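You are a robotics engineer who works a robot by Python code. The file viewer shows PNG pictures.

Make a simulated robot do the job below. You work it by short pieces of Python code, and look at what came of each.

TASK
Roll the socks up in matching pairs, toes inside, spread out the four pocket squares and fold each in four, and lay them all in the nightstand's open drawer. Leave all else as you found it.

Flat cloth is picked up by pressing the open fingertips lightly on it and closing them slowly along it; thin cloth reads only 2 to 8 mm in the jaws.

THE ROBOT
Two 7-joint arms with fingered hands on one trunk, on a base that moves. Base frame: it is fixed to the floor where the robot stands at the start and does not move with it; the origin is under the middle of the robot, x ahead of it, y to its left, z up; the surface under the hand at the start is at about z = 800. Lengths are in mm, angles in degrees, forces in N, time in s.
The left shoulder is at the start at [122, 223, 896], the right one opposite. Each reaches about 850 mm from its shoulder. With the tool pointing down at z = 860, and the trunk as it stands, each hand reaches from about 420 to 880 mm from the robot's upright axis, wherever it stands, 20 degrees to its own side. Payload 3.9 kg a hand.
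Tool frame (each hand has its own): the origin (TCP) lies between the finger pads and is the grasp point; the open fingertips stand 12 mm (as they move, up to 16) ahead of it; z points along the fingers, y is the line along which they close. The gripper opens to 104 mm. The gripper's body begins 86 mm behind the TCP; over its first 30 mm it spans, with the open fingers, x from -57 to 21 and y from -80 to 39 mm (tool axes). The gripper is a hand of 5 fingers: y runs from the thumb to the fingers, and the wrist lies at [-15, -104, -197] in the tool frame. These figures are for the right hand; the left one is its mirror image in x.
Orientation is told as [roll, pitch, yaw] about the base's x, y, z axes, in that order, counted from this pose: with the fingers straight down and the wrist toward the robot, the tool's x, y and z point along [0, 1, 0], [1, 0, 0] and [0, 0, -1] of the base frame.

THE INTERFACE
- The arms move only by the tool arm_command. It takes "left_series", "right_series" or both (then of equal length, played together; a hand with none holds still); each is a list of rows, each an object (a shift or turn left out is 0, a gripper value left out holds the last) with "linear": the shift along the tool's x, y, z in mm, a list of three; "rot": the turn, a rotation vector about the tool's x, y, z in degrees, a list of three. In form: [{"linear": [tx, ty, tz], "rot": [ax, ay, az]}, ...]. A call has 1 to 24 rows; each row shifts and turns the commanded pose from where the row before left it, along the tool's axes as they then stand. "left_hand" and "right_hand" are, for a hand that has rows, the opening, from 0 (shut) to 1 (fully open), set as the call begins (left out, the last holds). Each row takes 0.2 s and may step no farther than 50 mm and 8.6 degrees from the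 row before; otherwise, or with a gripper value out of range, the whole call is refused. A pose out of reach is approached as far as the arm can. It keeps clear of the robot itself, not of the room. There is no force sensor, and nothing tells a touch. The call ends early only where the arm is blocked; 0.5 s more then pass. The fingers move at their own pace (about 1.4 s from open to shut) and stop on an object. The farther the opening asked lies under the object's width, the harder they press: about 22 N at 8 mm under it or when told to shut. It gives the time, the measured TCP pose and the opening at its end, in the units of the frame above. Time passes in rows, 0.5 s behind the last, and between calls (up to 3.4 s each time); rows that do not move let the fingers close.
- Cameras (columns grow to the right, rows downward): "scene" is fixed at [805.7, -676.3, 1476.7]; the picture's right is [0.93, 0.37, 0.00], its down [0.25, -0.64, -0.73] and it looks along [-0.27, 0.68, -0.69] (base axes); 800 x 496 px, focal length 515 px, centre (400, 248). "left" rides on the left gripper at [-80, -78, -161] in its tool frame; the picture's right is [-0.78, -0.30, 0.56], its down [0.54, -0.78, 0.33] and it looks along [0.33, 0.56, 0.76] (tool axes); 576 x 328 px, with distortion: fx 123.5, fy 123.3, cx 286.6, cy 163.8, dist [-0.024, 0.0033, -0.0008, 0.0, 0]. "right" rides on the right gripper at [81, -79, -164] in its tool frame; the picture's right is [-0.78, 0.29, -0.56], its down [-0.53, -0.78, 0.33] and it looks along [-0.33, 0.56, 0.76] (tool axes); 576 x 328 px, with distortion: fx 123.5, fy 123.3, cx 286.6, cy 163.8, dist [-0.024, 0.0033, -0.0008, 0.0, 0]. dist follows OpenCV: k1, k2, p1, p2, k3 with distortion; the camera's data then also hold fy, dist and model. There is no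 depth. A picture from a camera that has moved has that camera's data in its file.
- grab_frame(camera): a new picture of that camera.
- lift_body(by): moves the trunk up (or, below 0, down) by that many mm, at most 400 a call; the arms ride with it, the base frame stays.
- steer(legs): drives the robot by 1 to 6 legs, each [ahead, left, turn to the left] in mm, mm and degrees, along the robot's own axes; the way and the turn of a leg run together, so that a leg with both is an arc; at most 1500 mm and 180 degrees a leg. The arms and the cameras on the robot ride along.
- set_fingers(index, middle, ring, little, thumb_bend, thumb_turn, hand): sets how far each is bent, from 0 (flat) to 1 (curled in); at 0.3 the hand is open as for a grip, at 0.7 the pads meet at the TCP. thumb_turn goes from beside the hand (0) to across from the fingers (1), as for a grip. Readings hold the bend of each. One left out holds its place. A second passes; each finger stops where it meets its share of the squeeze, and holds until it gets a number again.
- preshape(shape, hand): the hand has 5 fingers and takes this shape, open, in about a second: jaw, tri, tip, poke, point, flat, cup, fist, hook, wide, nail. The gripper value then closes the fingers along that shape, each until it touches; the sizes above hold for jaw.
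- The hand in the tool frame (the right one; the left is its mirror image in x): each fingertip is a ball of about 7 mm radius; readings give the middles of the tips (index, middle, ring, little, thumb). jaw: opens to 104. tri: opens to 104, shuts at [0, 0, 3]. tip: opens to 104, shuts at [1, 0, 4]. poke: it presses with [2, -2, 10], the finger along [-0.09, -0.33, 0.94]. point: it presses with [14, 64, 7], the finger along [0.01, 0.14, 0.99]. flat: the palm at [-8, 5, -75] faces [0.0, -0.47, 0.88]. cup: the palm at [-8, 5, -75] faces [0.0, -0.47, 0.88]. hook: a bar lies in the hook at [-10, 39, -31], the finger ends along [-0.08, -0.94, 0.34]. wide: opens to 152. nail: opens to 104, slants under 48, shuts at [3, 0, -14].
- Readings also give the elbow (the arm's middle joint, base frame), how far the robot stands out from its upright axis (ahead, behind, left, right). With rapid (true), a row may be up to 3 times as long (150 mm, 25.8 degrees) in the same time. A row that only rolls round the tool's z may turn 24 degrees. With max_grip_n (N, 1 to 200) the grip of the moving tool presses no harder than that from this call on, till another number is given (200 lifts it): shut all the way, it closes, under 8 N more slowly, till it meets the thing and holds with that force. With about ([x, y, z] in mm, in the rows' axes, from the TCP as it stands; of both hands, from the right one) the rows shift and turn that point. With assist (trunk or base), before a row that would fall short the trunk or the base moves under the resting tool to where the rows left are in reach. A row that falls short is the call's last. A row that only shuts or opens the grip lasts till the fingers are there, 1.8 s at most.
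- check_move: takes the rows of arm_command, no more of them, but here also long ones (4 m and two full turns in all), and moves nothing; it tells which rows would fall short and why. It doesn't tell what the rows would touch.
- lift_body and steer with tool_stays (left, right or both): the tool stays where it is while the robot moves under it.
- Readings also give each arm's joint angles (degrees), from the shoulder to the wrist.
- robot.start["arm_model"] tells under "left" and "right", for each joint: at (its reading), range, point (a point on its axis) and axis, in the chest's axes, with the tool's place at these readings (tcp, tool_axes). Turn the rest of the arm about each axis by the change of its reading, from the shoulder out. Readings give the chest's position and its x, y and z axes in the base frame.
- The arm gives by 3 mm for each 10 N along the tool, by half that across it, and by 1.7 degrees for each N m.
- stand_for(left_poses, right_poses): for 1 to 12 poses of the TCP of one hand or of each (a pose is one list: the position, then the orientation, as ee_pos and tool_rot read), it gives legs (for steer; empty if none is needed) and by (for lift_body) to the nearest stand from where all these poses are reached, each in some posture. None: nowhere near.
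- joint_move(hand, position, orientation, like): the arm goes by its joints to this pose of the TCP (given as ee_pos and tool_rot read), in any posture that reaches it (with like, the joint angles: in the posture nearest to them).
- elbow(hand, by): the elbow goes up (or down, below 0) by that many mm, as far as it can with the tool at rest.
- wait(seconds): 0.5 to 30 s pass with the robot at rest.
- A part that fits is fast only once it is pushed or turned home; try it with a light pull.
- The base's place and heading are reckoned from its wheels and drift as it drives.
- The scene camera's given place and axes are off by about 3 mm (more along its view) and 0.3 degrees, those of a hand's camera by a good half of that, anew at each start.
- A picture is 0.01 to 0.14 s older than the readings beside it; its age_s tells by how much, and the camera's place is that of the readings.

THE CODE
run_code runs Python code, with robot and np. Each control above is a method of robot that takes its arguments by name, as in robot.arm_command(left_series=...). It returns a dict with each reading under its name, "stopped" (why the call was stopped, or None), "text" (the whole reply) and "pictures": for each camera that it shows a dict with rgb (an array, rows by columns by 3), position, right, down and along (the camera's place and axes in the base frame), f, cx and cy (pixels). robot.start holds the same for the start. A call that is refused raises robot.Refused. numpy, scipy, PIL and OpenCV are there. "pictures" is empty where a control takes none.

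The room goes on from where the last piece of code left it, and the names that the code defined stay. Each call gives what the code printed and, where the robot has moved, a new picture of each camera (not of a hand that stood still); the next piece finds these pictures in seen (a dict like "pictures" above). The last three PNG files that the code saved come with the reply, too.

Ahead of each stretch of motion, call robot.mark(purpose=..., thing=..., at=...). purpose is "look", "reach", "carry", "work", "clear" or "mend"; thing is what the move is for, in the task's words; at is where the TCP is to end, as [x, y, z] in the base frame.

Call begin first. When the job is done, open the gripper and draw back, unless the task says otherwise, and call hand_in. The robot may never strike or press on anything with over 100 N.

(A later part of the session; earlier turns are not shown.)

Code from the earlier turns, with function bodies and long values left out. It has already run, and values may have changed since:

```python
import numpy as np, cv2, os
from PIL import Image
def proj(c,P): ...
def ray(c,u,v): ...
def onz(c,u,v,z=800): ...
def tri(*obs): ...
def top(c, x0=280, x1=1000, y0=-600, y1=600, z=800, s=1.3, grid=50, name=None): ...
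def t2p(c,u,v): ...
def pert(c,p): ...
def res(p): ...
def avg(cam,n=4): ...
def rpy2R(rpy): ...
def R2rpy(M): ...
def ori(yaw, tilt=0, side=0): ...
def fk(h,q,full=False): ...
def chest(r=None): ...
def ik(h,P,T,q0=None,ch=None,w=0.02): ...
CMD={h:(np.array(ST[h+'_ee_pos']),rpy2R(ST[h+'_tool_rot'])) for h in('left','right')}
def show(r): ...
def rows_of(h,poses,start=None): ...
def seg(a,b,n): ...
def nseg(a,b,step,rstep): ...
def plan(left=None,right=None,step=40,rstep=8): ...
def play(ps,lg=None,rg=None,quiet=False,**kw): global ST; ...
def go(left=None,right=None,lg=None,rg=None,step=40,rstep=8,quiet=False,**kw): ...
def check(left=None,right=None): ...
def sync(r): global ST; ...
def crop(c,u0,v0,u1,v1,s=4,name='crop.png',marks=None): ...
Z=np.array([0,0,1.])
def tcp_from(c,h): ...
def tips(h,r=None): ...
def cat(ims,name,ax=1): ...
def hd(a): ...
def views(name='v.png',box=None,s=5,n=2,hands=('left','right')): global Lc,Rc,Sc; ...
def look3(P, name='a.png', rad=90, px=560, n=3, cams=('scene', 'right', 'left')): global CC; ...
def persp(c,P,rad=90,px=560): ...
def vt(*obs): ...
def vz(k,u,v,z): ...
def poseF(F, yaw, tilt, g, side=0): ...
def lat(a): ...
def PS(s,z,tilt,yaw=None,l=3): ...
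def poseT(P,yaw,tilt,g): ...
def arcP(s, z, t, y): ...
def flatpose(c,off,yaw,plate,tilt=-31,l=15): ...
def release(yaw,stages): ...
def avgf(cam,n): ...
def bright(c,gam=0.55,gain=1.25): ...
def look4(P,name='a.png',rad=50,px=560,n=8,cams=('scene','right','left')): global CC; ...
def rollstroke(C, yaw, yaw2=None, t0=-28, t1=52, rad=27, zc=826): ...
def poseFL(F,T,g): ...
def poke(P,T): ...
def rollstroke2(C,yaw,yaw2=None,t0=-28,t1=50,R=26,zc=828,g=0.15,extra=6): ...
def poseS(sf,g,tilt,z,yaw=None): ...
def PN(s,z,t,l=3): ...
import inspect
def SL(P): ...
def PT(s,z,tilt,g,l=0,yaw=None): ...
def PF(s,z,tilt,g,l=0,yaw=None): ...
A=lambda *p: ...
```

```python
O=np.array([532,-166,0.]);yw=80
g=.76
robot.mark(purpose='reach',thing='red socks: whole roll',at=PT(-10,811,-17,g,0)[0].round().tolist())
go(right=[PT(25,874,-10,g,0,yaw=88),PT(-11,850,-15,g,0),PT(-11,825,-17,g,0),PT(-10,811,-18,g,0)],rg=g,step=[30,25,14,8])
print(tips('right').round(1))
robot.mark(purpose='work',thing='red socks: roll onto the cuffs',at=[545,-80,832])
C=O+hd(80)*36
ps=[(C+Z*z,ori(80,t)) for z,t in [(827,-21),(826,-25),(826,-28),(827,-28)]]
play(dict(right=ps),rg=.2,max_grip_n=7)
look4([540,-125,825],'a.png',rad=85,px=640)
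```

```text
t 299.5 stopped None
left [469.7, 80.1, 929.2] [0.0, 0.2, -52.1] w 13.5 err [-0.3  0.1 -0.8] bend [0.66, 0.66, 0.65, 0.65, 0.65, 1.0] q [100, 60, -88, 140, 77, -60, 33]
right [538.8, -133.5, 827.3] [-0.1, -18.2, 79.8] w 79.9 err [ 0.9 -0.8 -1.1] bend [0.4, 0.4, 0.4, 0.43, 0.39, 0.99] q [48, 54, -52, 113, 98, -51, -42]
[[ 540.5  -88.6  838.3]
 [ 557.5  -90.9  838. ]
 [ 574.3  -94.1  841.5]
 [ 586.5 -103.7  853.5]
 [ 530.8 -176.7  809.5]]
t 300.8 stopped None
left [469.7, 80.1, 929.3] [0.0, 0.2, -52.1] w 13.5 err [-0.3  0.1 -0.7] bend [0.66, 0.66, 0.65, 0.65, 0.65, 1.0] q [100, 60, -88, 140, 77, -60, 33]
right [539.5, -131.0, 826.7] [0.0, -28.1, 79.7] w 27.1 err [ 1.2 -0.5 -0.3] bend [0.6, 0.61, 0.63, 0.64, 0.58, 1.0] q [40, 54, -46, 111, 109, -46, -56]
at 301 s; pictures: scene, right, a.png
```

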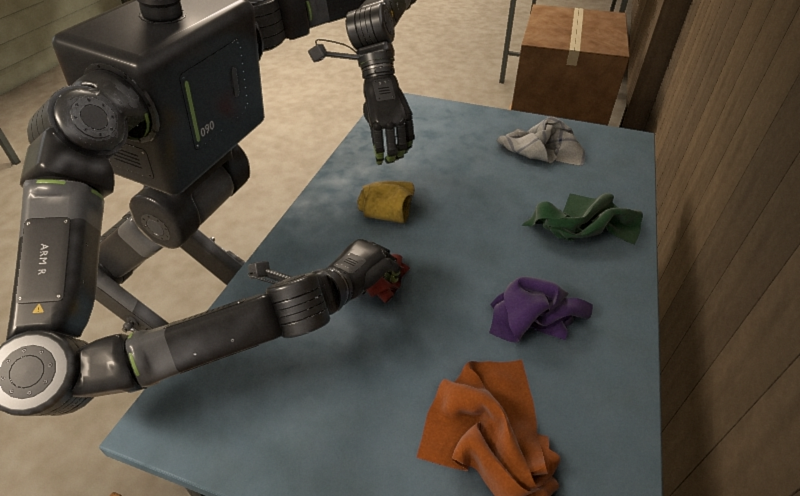

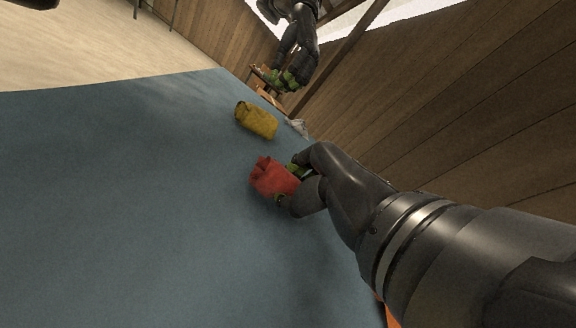

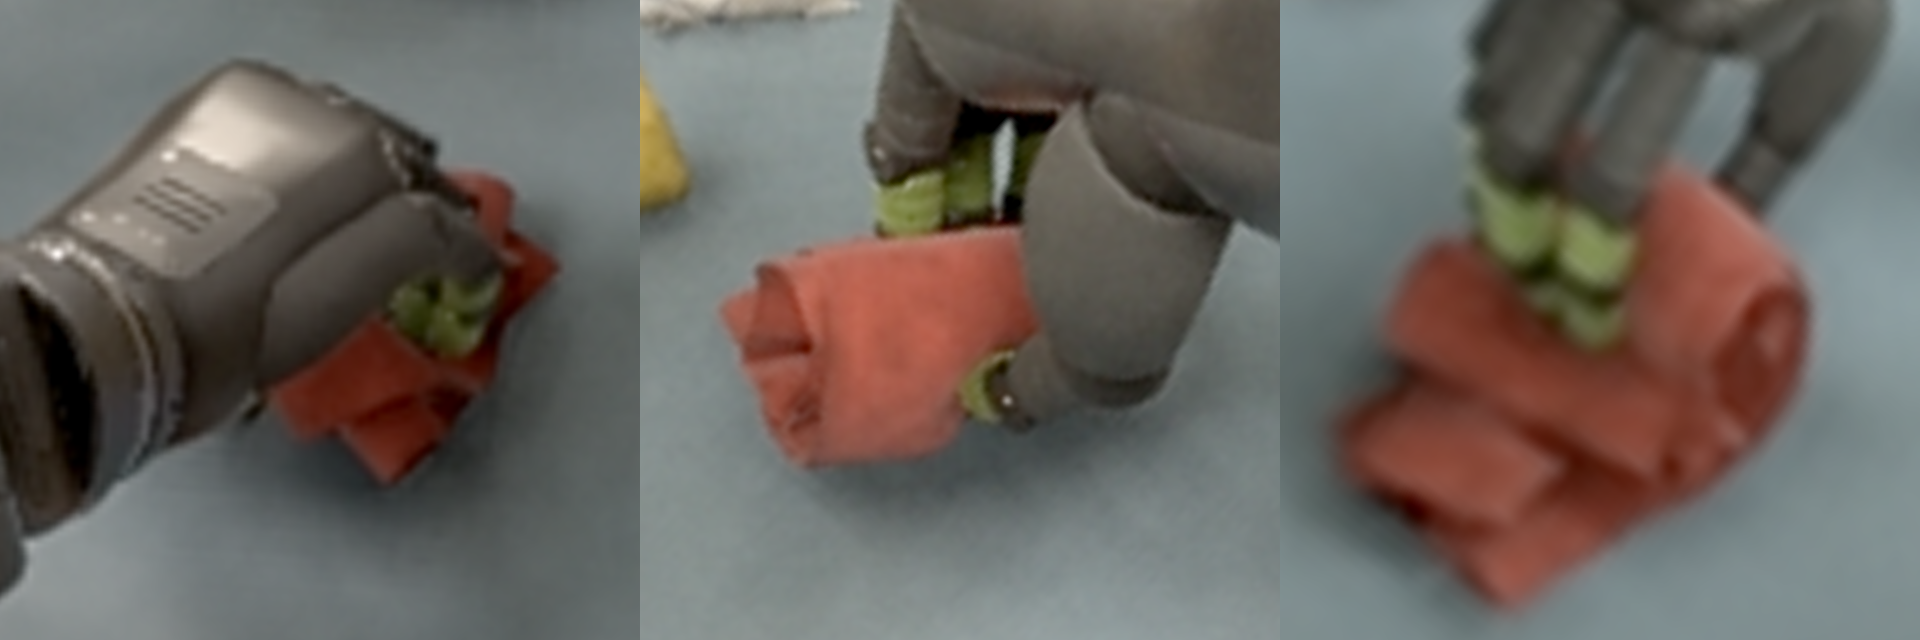

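```python
print('cuff',vz('left',1503,608,803),vz('scene',558,267,803),vz('left',1335,440,812))
go(right=[(A(540,-126,846),ori(82,-20)),(A(540,-112,862),ori(85,-7)),(A(540,-94,867),ori(88,7)),(A(540,-78,860),ori(91,21))],step=25)
look4([540,-85,830],'a.png',rad=85,px=640)
```

```text
cuff [508.8 -51.4 803. ] [581.9 -59.2 803. ] [572.4 -57.7 812. ]
t 303.6 stopped None
left [469.8, 80.8, 929.2] [0.0, 0.1, -52.1] w 13.5 err [-0.2  0.8 -0.8] bend [0.66, 0.66, 0.65, 0.65, 0.65, 1.0] q [100, 60, -88, 140, 77, -60, 33]
right [541.0, -79.0, 859.6] [0.0, 21.3, 90.9] w 15.2 err [ 1.  -1.  -0.4] bend [0.66, 0.67, 0.7, 0.7, 0.61, 1.0] q [79, 26, -72, 104, 82, -88, -17]
at 304 s; pictures: scene, right, a.png
```

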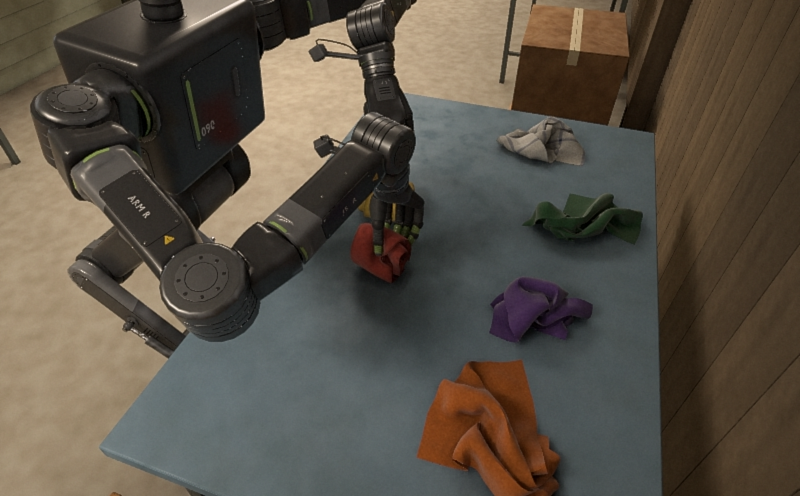

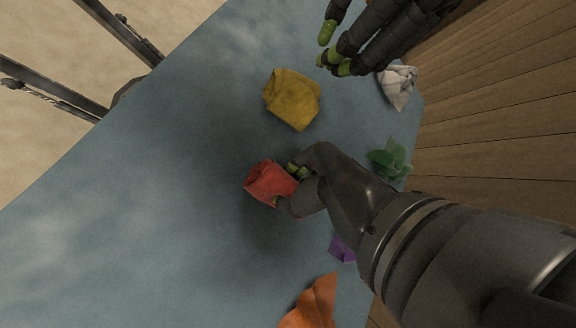

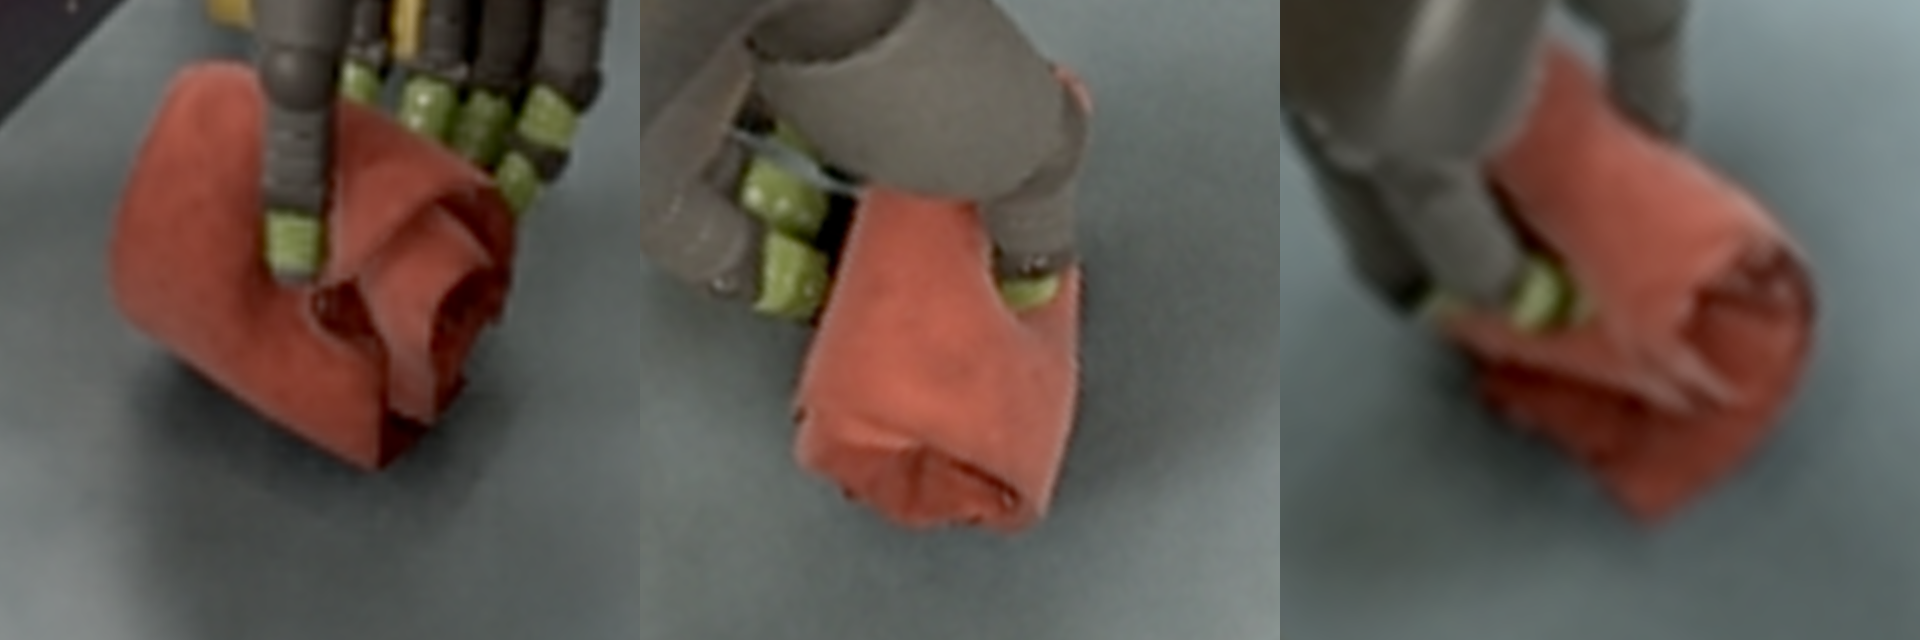

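```python
go(right=[(A(528,-72,852),ori(92,30)),(A(520,-66,842),ori(92,38)),(A(518,-61,834),ori(92,45))],step=20,quiet=True)
print(tips('right').round(1))
robot.mark(purpose='clear',thing='red socks: let go of the roll',at=[518,-45,890])
release(92,[(.3,[(0,845,38,.25),(0,845,31,.3),(0,845,24,.3)]),(.6,[(0,845,16,.45),(0,847,8,.6),(0,860,2,.6),(0,885,-4,.6)])])
look4([520,-65,825],'a.png',rad=85,px=640)
```

```text
[[513.  -55.9 822.8]
 [530.  -56.  824. ]
 [547.6 -57.  829.4]
 [561.9 -45.2 837.6]
 [519.5 -77.6 847.2]]
t 308.2 stopped None
left [470.0, 80.7, 929.0] [0.0, 0.2, -52.1] w 13.5 err [ 0.   0.7 -1. ] bend [0.66, 0.66, 0.65, 0.65, 0.65, 1.0] q [100, 60, -88, 140, 77, -60, 33]
right [519.0, -40.0, 890.5] [0.0, -4.1, 92.0] w 62.7 err [ 0.8 -0.8 -0.2] bend [0.46, 0.46, 0.46, 0.45, 0.46, 1.0] q [72, 34, -64, 112, 90, -70, -22]
[[511.3  -1.7 889.8]
 [528.4  -1.6 889.3]
 [544.4   0.  893. ]
 [560.6   1.6 905.8]
 [520.  -79.  884.5]]
at 309 s; pictures: scene, right, a.png
```

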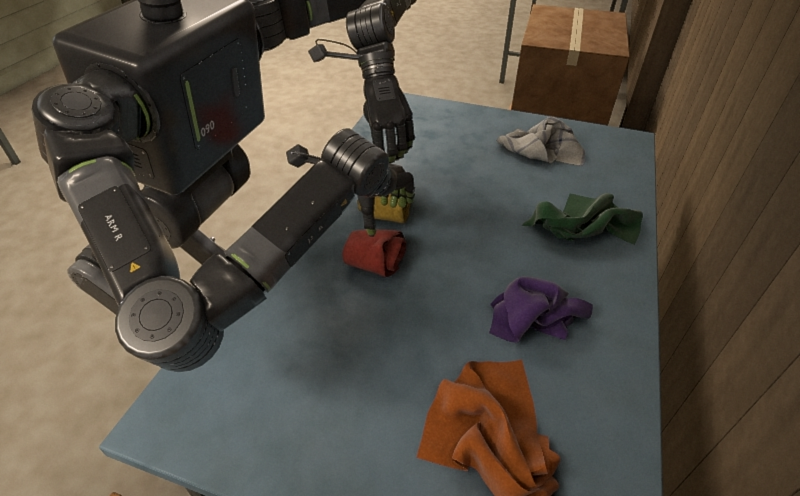

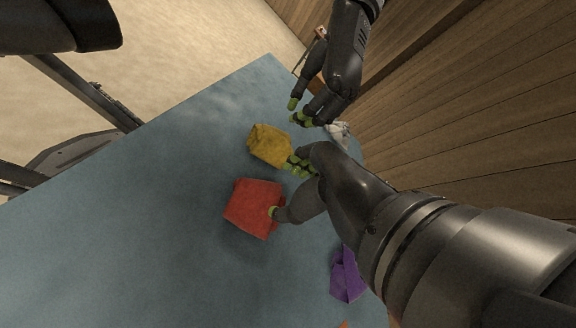

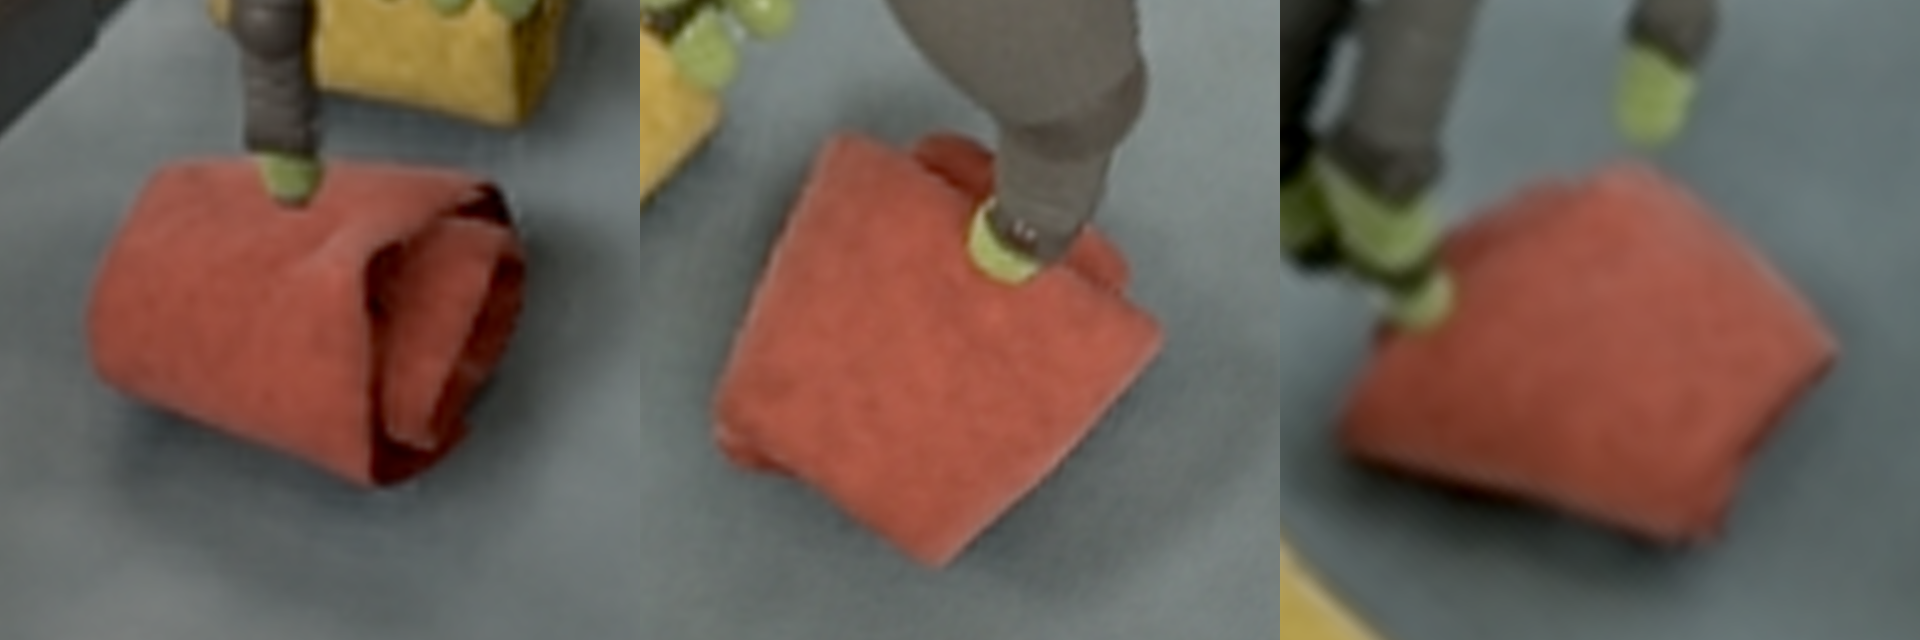

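```python
Sc=bright(avgf('scene',8))
crop(Sc,400,340,580,496,7,'a.png')
top(Sc,660,940,-440,-160,z=802,s=3.5,grid=25,name='t.png')
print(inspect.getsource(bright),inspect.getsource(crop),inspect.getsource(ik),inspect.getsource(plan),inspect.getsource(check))
```

```text
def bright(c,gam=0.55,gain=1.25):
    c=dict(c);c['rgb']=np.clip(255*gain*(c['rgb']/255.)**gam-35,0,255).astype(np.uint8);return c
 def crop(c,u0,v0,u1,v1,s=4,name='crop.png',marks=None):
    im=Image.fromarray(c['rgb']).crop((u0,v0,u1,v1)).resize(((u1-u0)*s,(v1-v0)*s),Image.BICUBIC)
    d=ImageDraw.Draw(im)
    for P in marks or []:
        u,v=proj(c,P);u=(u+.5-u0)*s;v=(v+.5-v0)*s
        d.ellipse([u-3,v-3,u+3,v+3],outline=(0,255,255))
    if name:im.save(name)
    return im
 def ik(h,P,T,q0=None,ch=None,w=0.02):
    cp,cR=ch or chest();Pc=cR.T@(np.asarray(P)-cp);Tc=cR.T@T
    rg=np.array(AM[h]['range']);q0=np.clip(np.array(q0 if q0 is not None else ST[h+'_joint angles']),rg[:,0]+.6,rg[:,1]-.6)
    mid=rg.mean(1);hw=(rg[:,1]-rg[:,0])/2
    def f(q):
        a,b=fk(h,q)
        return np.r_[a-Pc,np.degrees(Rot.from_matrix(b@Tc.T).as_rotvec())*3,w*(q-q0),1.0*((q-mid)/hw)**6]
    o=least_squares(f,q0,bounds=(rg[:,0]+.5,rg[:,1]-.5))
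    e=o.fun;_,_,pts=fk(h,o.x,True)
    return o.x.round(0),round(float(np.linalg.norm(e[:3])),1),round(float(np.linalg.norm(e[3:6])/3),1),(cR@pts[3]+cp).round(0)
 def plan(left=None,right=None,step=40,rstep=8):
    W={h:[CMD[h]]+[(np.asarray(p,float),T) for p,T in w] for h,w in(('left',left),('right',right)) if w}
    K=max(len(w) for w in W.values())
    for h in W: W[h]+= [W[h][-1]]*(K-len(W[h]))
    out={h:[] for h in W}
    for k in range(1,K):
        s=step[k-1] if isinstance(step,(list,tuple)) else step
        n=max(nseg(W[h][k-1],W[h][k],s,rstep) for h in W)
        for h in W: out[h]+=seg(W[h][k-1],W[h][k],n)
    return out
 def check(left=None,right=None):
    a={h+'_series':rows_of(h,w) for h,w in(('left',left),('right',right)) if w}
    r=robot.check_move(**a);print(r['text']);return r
at 309 s; pictures: a.png, t.png
```

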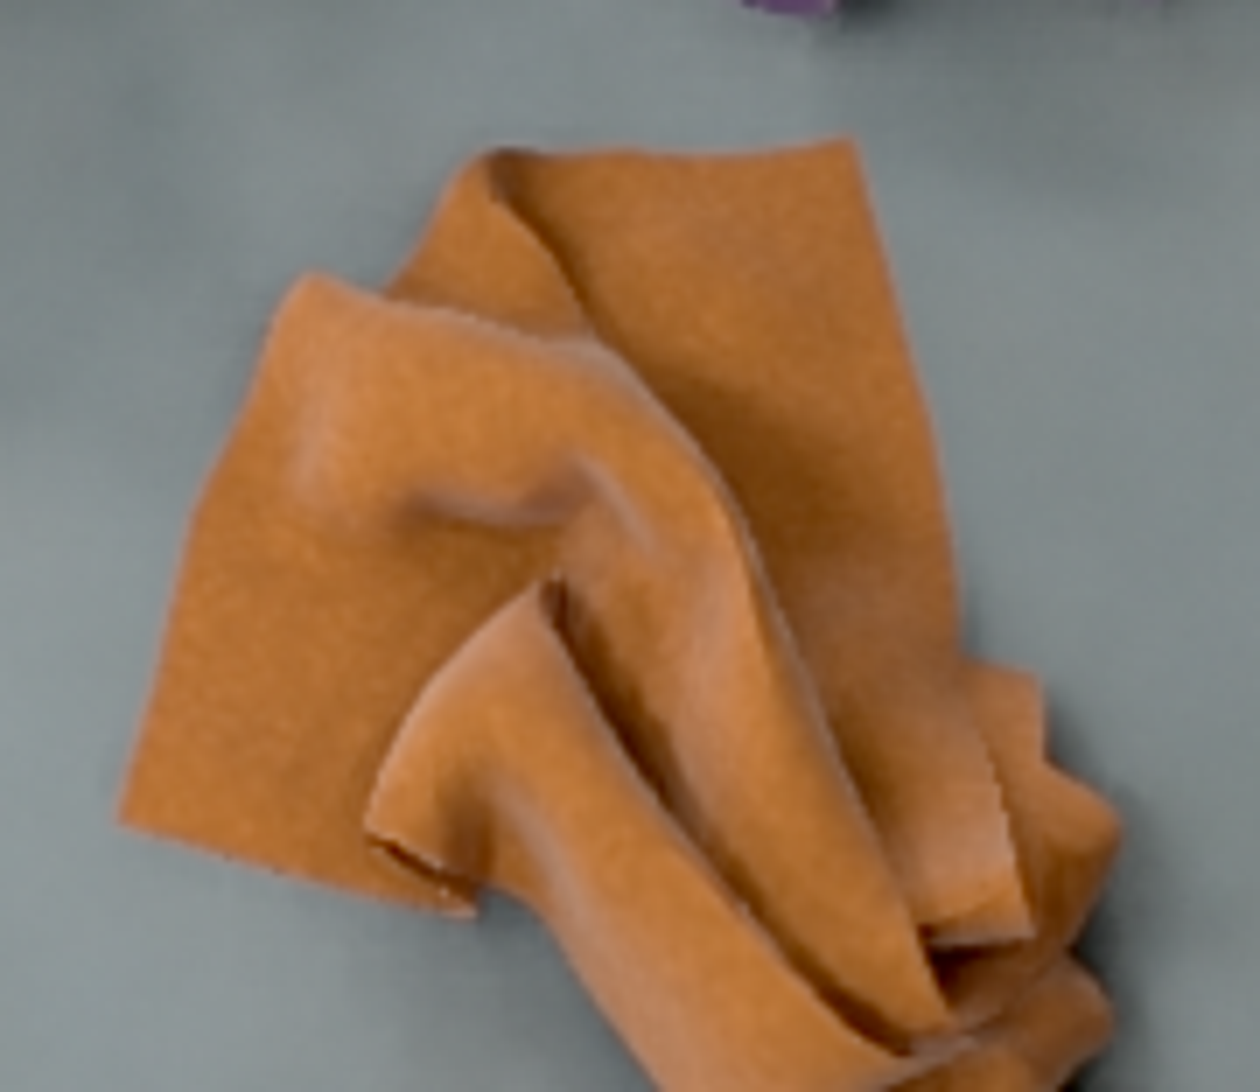

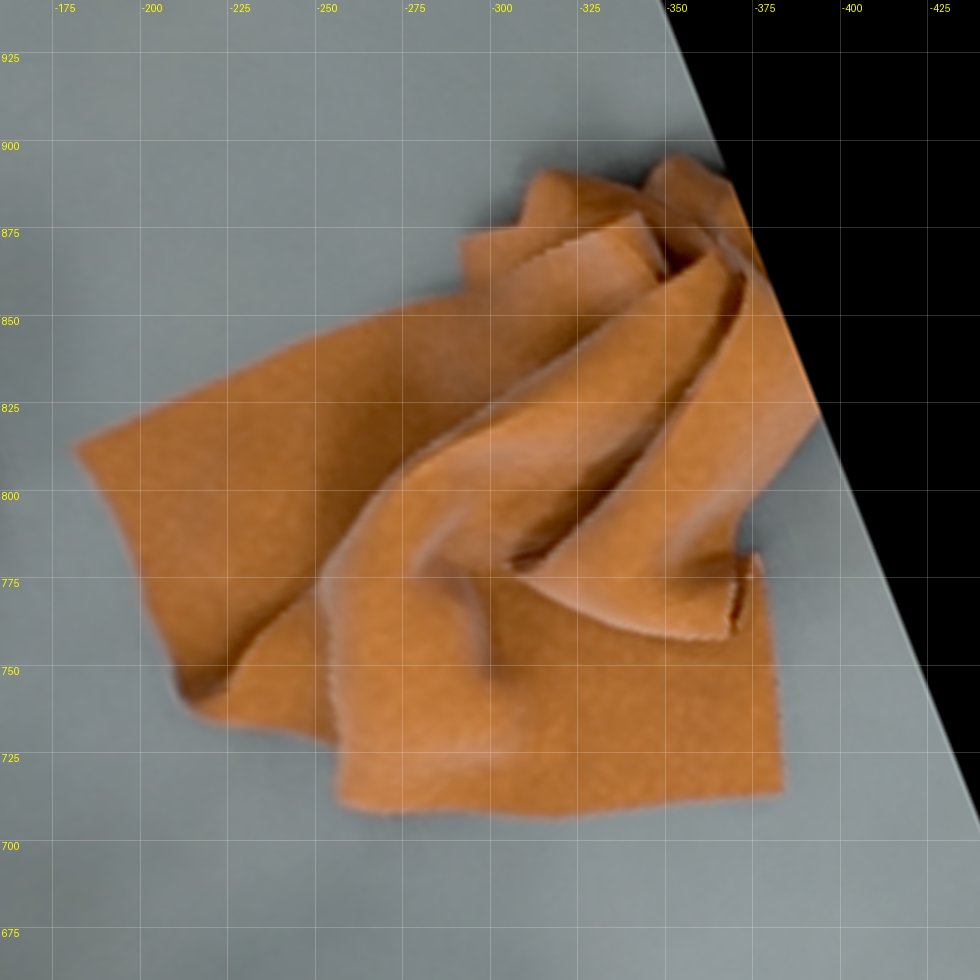

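```python
def cornerpose(Cn,yaw,z,g=.2,inset=16,diag=None,l=0,tilt=-1.5):
    # thumb 'inset' inside the corner along the diagonal; z is the TCP's height
    diag=yaw if diag is None else diag
    P=np.array([Cn[0],Cn[1],0.])+hd(diag)*inset+hd(yaw)*(15+104*g)/2+lat(yaw)*l+Z*z
    return (P,ori(yaw,tilt))
CL=(813,-180);CR=(713,-384);g=.22
wl=[(A(600,-20,935),ori(-72)),(A(760,-165,905),ori(-102)),cornerpose(CL,-112,850,g,l=-2)]
wr=[(A(590,-200,905),ori(75)),(A(700,-335,885),ori(59)),cornerpose(CR,55,850,g,diag=50,l=2)]
check(wl+[cornerpose(CL,-112,811,g)],wr+[cornerpose(CR,55,811,g,diag=50)])
print(ik('left',*wl[-1]),ik('right',*wr[-1]))
```

```text
left hand would fall short: row 2, 3, 4 (row 2: the arm is stretched; short by 44.0 mm and 6.0 degrees; no clear posture reaches the last pose from here; it does with the base 141.0 mm ahead and -141.0 to the left; with assist the robot looks for a place from which the rows are in reach)
left fingertips at the last pose, as now bent (base frame): [[790.0, -222.0, 807.0], [805.0, -229.0, 808.0], [821.0, -236.0, 811.0], [834.0, -243.0, 823.0], [805.0, -200.0, 807.0]]
right fingertips at the last pose, as now bent (base frame): [[752.0, -322.0, 808.0], [766.0, -332.0, 808.0], [779.0, -340.0, 812.0], [793.0, -348.0, 824.0], [712.0, -389.0, 806.0]]
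(array([ 89., -21., -70.,   7., 105., -63., -91.]), 50.9, 20.4, array([ 458.,   57., 1069.])) (array([ 72.,  47., -55.,  62.,  96., -70., -50.]), 0.0, 0.0, array([ 381., -481., 1016.]))
at 309 s; pictures: scene
```

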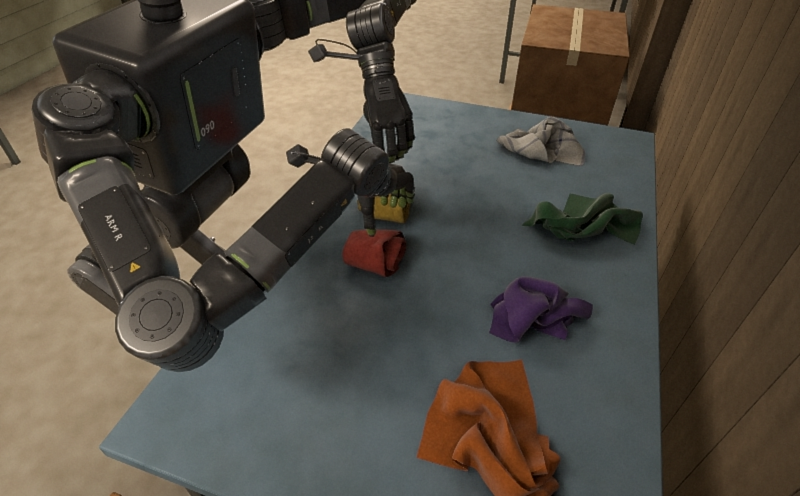

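```python
Lc=bright(avgf('left',6));Rc=bright(avgf('right',6))
cat([crop(Lc,288,0,576,328,3,None),crop(Rc,0,0,288,328,3,None)],'a.png')
cat([top(Lc,-450,450,-600,500,z=250,s=.8,grid=100),top(Rc,-450,450,-600,500,z=250,s=.8,grid=100)],'t.png')
for k in robot.start:
    if k not in('pictures','arm_model','text'): print(k,robot.start[k])
S0=robot.start['pictures']['scene'];Image.fromarray(S0['rgb']).resize((1600,992),Image.BICUBIC).save('s.png')
```

```text
stopped None
t 0.0
left_ee_pos [472.6, 168.9, 983.3]
left_tool_rot [0.0, 0.1, 0.1]
left_grip_width 103.6
left_shape jaw
left_bend [0.3, 0.3, 0.3, 0.3, 0.3, 0.97]
left_fingertips [[-6.0, 58.1, 3.2], [10.9, 59.0, 4.4], [28.0, 60.2, 0.2], [42.4, 57.4, -18.8], [0.1, -59.4, 1.8]]
left_joint angles [137.4, 42.5, -57.5, 114.0, 90.4, -115.3, 68.8]
left_elbow [349.0, 432.0, 1008.0]
right_ee_pos [470.2, -302.1, 957.3]
right_tool_rot [0.0, 0.1, 0.0]
right_grip_width 103.6
right_shape jaw
right_bend [0.3, 0.3, 0.3, 0.3, 0.3, 0.97]
right_fingertips [[5.4, 58.4, 3.7], [-11.1, 59.1, 4.1], [-28.1, 59.6, 0.0], [-43.8, 57.3, -19.1], [0.3, -59.6, 2.5]]
right_joint angles [121.8, 62.3, -42.0, 116.4, 87.6, -115.3, 48.1]
right_elbow [282.0, -507.0, 935.0]
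trunk travel left (down, up) [-50.0, 341.0]
robot x, y, heading [0.6, 0.7, 0.0]
stands out [550.0, 460.0, 510.0, 590.0]
chest position [88.3, -0.5, 911.2]
chest axes [[0.9161, 0.0002, -0.401], [0.0, 1.0, 0.0006], [0.401, -0.0005, 0.9161]]
at 309 s; pictures: a.png, t.png, s.png
```

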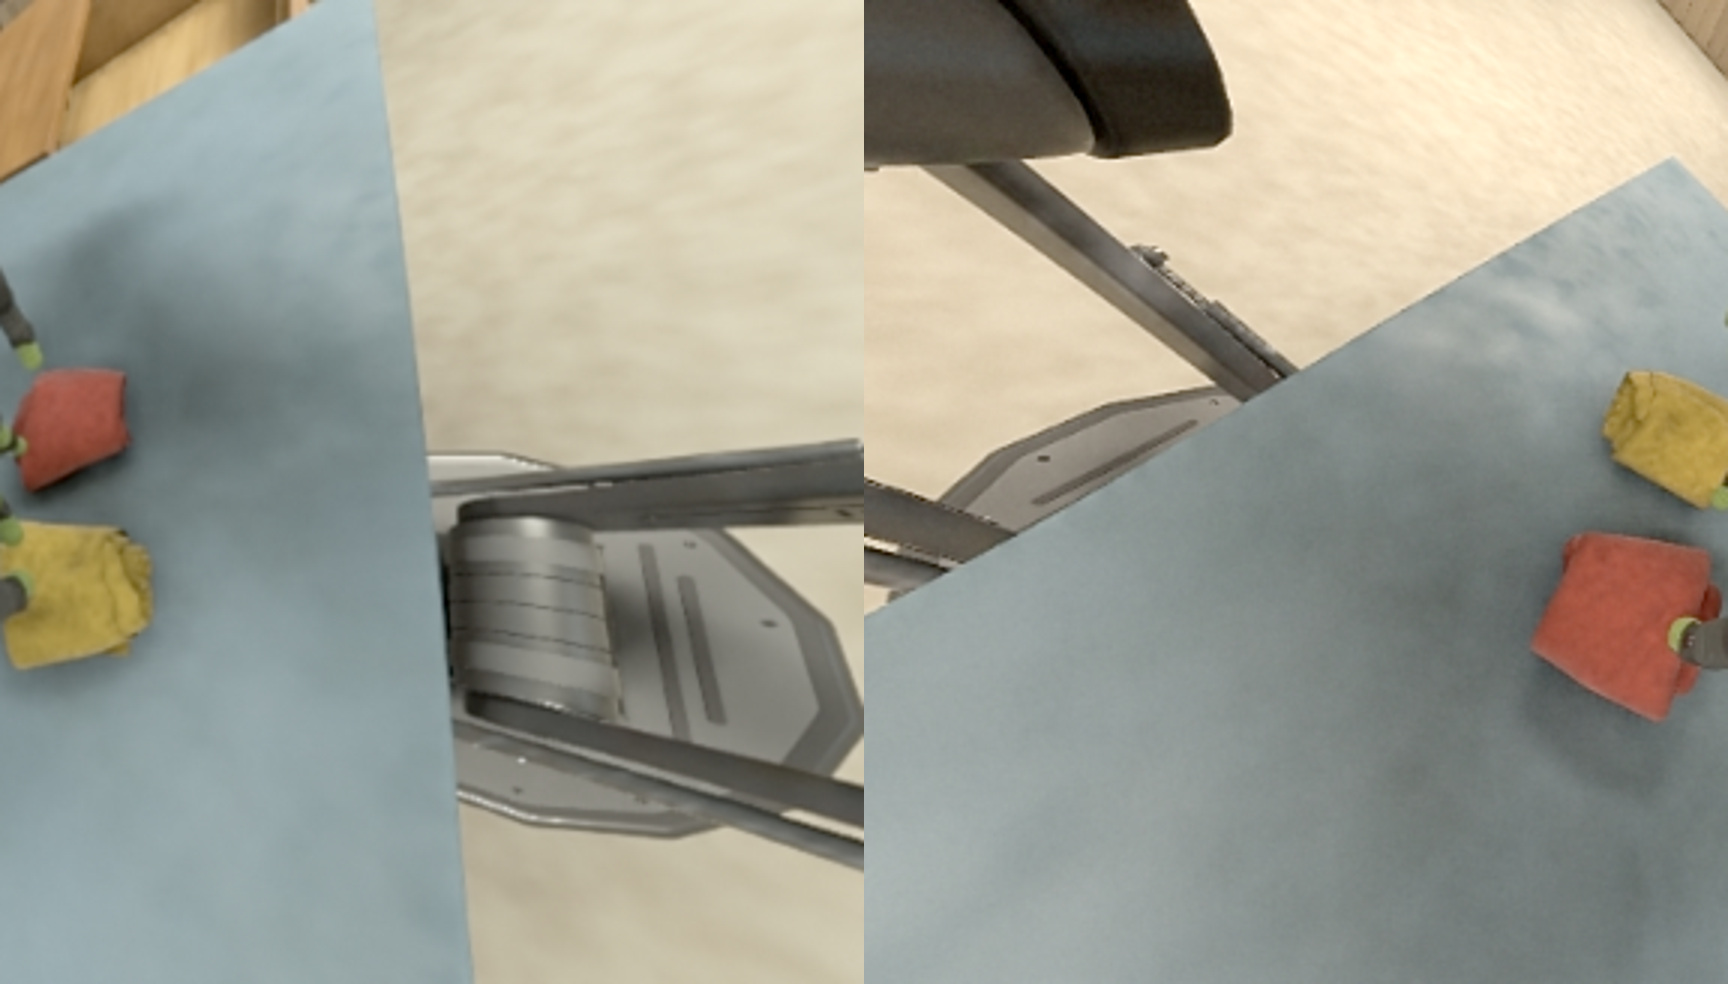

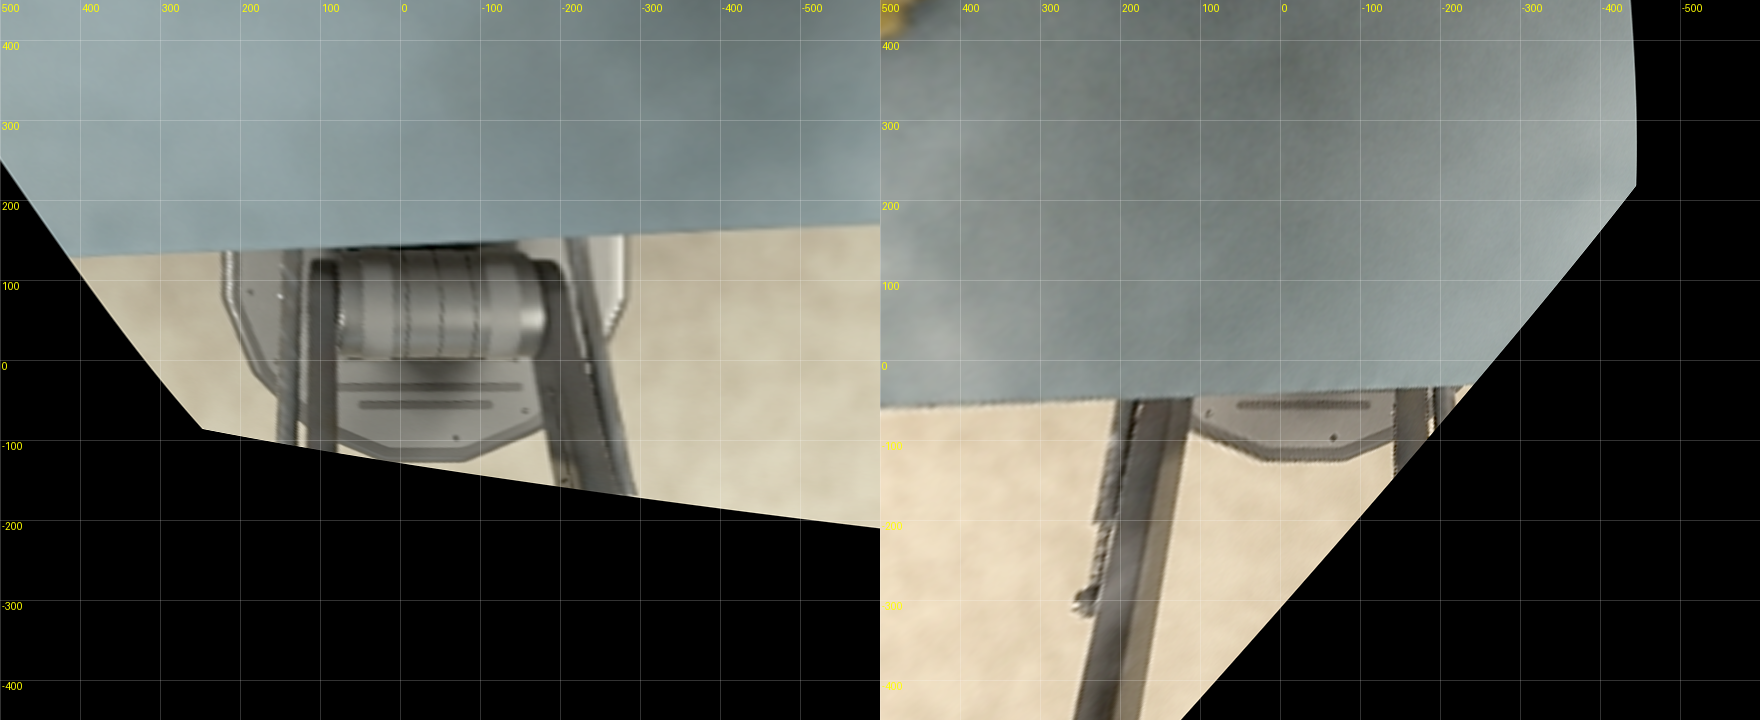

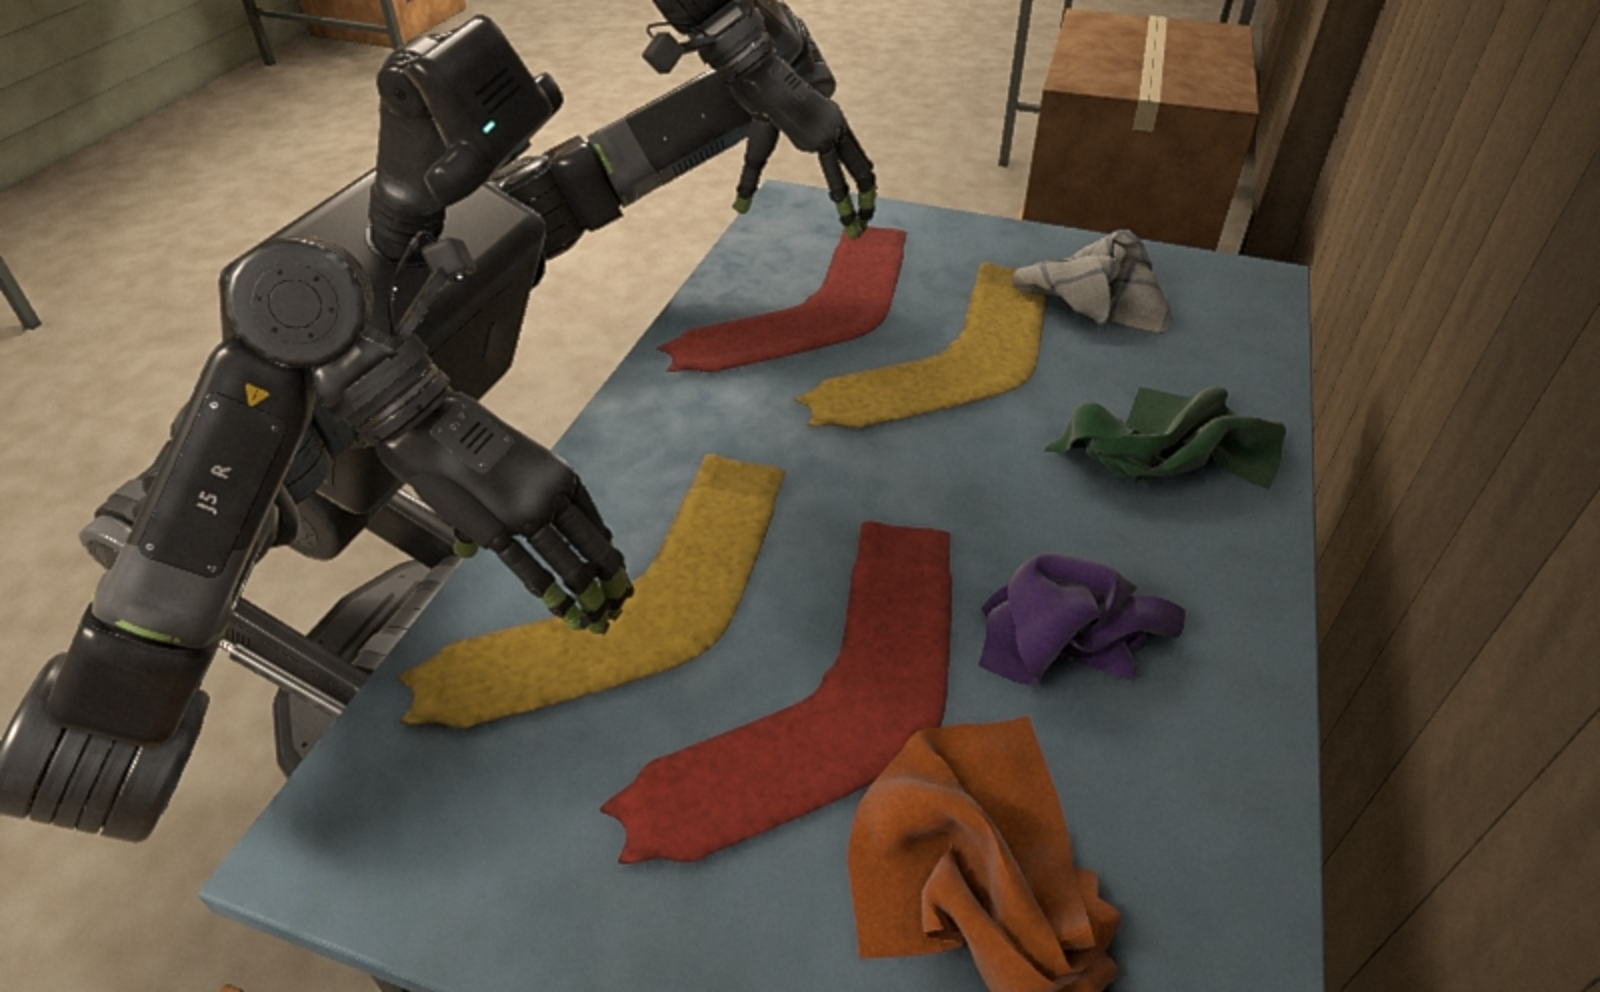

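```python
robot.mark(purpose='reach',thing='orange pocket square',at=[519,-228,890])
r=robot.steer(legs=[[6,-188,0]]);sync(r);show(r);print(r['robot x, y, heading'],r['chest position'])
for h in CMD:
    rp=r[h+'_tool_rot'];CMD[h]=(CMD[h][0],CMD[h][1])
CL=(813,-180);CR=(713,-384);g=.22
for yl in(-112,-100,-90): print(yl,ik('left',*cornerpose(CL,yl,811,g,diag=-112)))
wl=[(A(600,-135,935),ori(-70)),(A(760,-190,905),ori(-92)),cornerpose(CL,-100,850,g,diag=-112,l=-2)]
wr=[(A(600,-280,900),ori(75)),(A(700,-340,885),ori(59)),cornerpose(CR,55,850,g,diag=50,l=2)]
check(wl+[cornerpose(CL,-100,811,g,diag=-112)],wr+[cornerpose(CR,55,811,g,diag=50)]);
```

```text
t 310.7 stopped None
left [477.4, -109.2, 929.2] [0.0, 0.2, -52.0] w 13.5 err [0. 0. 0.] bend [0.66, 0.66, 0.65, 0.65, 0.65, 1.0] q [100, 60, -88, 140, 77, -60, 33]
right [526.5, -230.1, 890.6] [0.0, -4.2, 92.1] w 62.7 err [0. 0. 0.] bend [0.46, 0.46, 0.46, 0.45, 0.46, 1.0] q [72, 34, -63, 112, 90, -70, -22]
[130.8, -219.3, -0.0] [131.9, -220.2, 1103.9]
-112 (array([  87.,   -7.,  -68.,    7.,  103.,  -79., -102.]), 26.8, 11.5, array([ 489.,  -53., 1055.]))
-100 (array([ 86.,  -6., -67.,   7., 103., -74., -93.]), 20.2, 8.6, array([ 489.,  -51., 1052.]))
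-90 (array([ 86.,  -6., -66.,   7., 102., -71., -85.]), 14.4, 6.0, array([ 489.,  -50., 1051.]))
left hand would fall short: row 3, 4 (row 3: the arm is stretched; short by 51.0 mm and 6.0 degrees; the last pose is in reach with the trunk moved by -150.0 mm; with assist the robot looks for a place from which the rows are in reach)
left fingertips at the last pose, as now bent (base frame): [[795.0, -226.0, 808.0], [812.0, -229.0, 809.0], [829.0, -233.0, 812.0], [843.0, -237.0, 824.0], [806.0, -200.0, 808.0]]
right fingertips at the last pose, as now bent (base frame): [[751.0, -321.0, 809.0], [765.0, -330.0, 809.0], [779.0, -339.0, 813.0], [793.0, -347.0, 825.0], [712.0, -387.0, 808.0]]
at 311 s; pictures: scene, right, left
```

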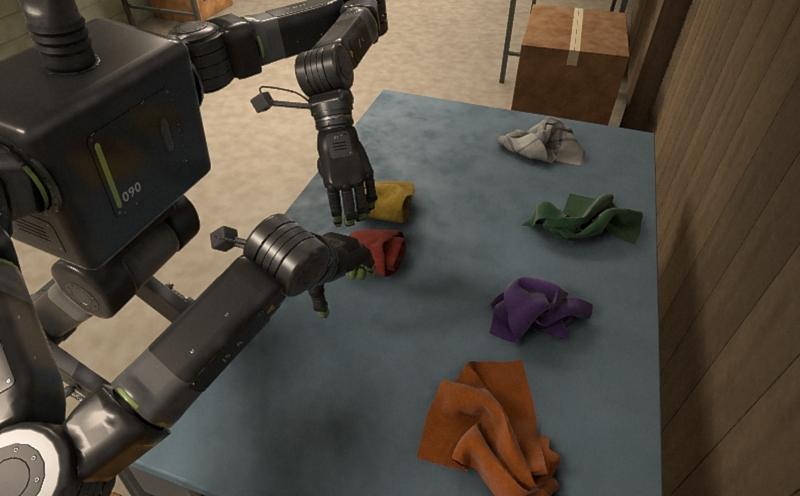

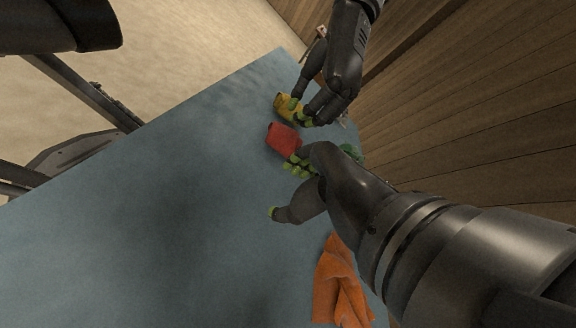

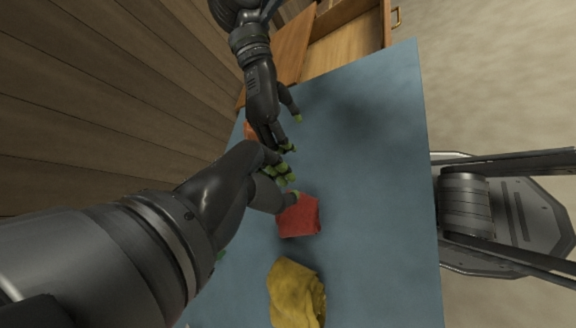

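```python
def chest_at(lift,bx=131,by=-220):
    f=lift/170;p=np.array([bx+88*(1-f),by,911+193*f]);a=np.radians(23.6+(6.2-23.6)*f)
    return p,np.array([[np.cos(a),0,-np.sin(a)],[0,1,0],[np.sin(a),0,np.cos(a)]]).T
print(chest(),chest_at(170))
yc=-160
tests=[('left',cornerpose(CL,-100,811,.22,diag=-112)),('left',(A(850,yc+120,1100),ori(-35,-25))),('right',(A(850,yc-120,1100),ori(35,-25))),
('left',(A(760,yc+120,1100),ori(-35,-25))),('left',(A(600,yc+120,813),ori(-45,0))),('left',(A(860,yc+120,811),ori(-5,0))),('right',(A(860,yc-120,811),ori(5,0))),
('left',(A(730,yc+120,940),ori(-5,-20))),('left',(A(500,yc+120,825),ori(-5,-40))),('left',(A(600,yc+120,825),ori(-5,-40))),
('left',(A(660,yc+120,811),ori(-90,0))),('left',(A(660,yc-120,825),ori(-90,35))),('right',(A(660,yc+120,811),ori(90,0))),('right',(A(660,yc-120,825),ori(90,-40)))]
for lift in(170,110,60):
    print(lift,[ (ik(h,*p,ch=chest_at(lift))[1],int(ik(h,*p,ch=chest_at(lift))[0][3])) for h,p in tests])
```

```text
(array([ 131.9, -220.2, 1103.9]), array([[ 0.9942, -0.0007,  0.1074],
       [ 0.0007,  1.    , -0.0002],
       [-0.1074,  0.0002,  0.9942]])) (array([ 131., -220., 1104.]), array([[ 0.99415096,  0.        ,  0.10799936],
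       [ 0.        ,  1.        ,  0.        ],
       [-0.10799936,  0.        ,  0.99415096]]))
170 [(20.5, 7), (0.0, 60), (0.0, 61), (0.0, 88), (0.0, 113), (0.0, 45), (0.0, 36), (0.0, 109), (4.5, 143), (0.0, 131), (0.0, 77), (0.0, 45), (0.0, 46), (0.0, 68)]
110 [(6.7, 8), (0.0, 63), (0.0, 64), (0.0, 89), (0.0, 122), (0.0, 62), (0.0, 56), (0.0, 115), (41.6, 143), (6.0, 143), (0.0, 88), (0.0, 58), (0.0, 61), (0.0, 85)]
60 [(0.1, 23), (0.0, 62), (0.0, 63), (0.0, 87), (0.0, 127), (0.0, 71), (0.0, 65), (0.0, 117), (64.5, 143), (46.3, 143), (0.0, 94), (0.0, 65), (0.0, 69), (0.0, 94)]
at 311 s; pictures: none, as the robot has not moved
```

```python
def cpose(Cn,e1,a,b,yaw,z,g,tilt=-1.5,sgn=1):
    # thumb at a along edge heading e1, b along the other edge (e1+sgn*90)
    th=np.array([Cn[0],Cn[1],0.])+hd(e1)*a+hd(e1+sgn*90)*b
    return (th+hd(yaw)*(15+104*g)/2+Z*z,ori(yaw,tilt))
g=.22
pl=lambda z: cpose(CL,-68,10,17,-66,z,g,sgn=-1)
pr=lambda z: cpose(CR,5,11,13,55,z,g,sgn=1)
print(pl(811),ik('left',*pl(811)))
wl=[(A(600,-140,935),ori(-58)),(A(760,-195,900),ori(-64)),pl(850)]
wr=[(A(600,-285,900),ori(75)),(A(700,-340,885),ori(59)),pr(850)]
check(wl+[pl(811)],wr+[pr(811)]);
```

```text
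(array([ 808.68753243, -212.9427016 ,  811.        ]), array([[ 0.91354546,  0.40659726,  0.01064712],
       [ 0.40673664, -0.91323241, -0.02391383],
       [ 0.        ,  0.02617695, -0.99965732]])) (array([ 84.,  -0., -71.,  22.,  98., -60., -54.]), 0.1, 0.0, array([ 490.,  -16., 1036.]))
every row is in reach
left fingertips at the last pose, as now bent (base frame): [[808.0, -228.0, 808.0], [824.0, -221.0, 809.0], [840.0, -215.0, 812.0], [854.0, -210.0, 824.0], [803.0, -201.0, 808.0]]
right fingertips at the last pose, as now bent (base frame): [[751.0, -319.0, 809.0], [765.0, -329.0, 809.0], [778.0, -337.0, 813.0], [792.0, -345.0, 825.0], [712.0, -385.0, 808.0]]
at 311 s; pictures: scene
```

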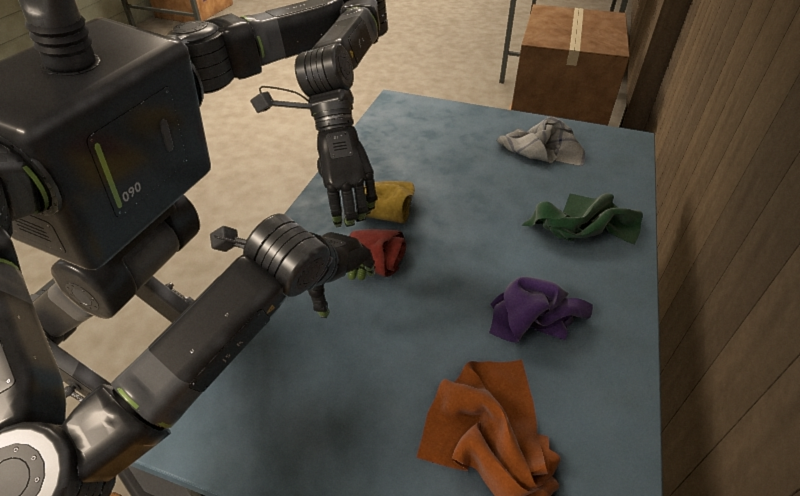

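```python
robot.mark(purpose='reach',thing='orange pocket square: two corners',at=pr(811)[0].round().tolist())
go(left=wl,right=wr,lg=g,rg=g,step=[45,45,25])
look4([800,-195,802],'a.png',rad=50,px=560)
CA=dict(CC)
look4([725,-370,802],'b.png',rad=50,px=560)
print(tips('left').round(1),tips('right').round(1))
```

```text
t 314.0 stopped None
left [808.4, -213.6, 850.4] [0.2, -1.3, -66.2] w 23.1 err [-0.3 -0.7  0.4] bend [0.61, 0.62, 0.61, 0.61, 0.61, 1.0] q [88, 5, -79, 32, 104, -60, -47]
right [734.1, -353.9, 850.2] [0.1, -1.4, 55.0] w 22.4 err [0.4 0.7 0.2] bend [0.62, 0.61, 0.61, 0.61, 0.62, 1.0] q [73, 35, -61, 78, 80, -64, -20]
[[ 810.2 -232.5  847.3]
 [ 825.7 -225.5  847.1]
 [ 841.4 -220.   851.2]
 [ 855.9 -214.4  862.8]
 [ 800.3 -196.5  846.8]] [[ 739.2 -335.   846.8]
 [ 753.9 -345.8  845.3]
 [ 766.9 -352.6  850.1]
 [ 781.4 -361.3  862.8]
 [ 722.6 -369.9  846.8]]
at 314 s; pictures: scene, right, left, a.png, b.png
```

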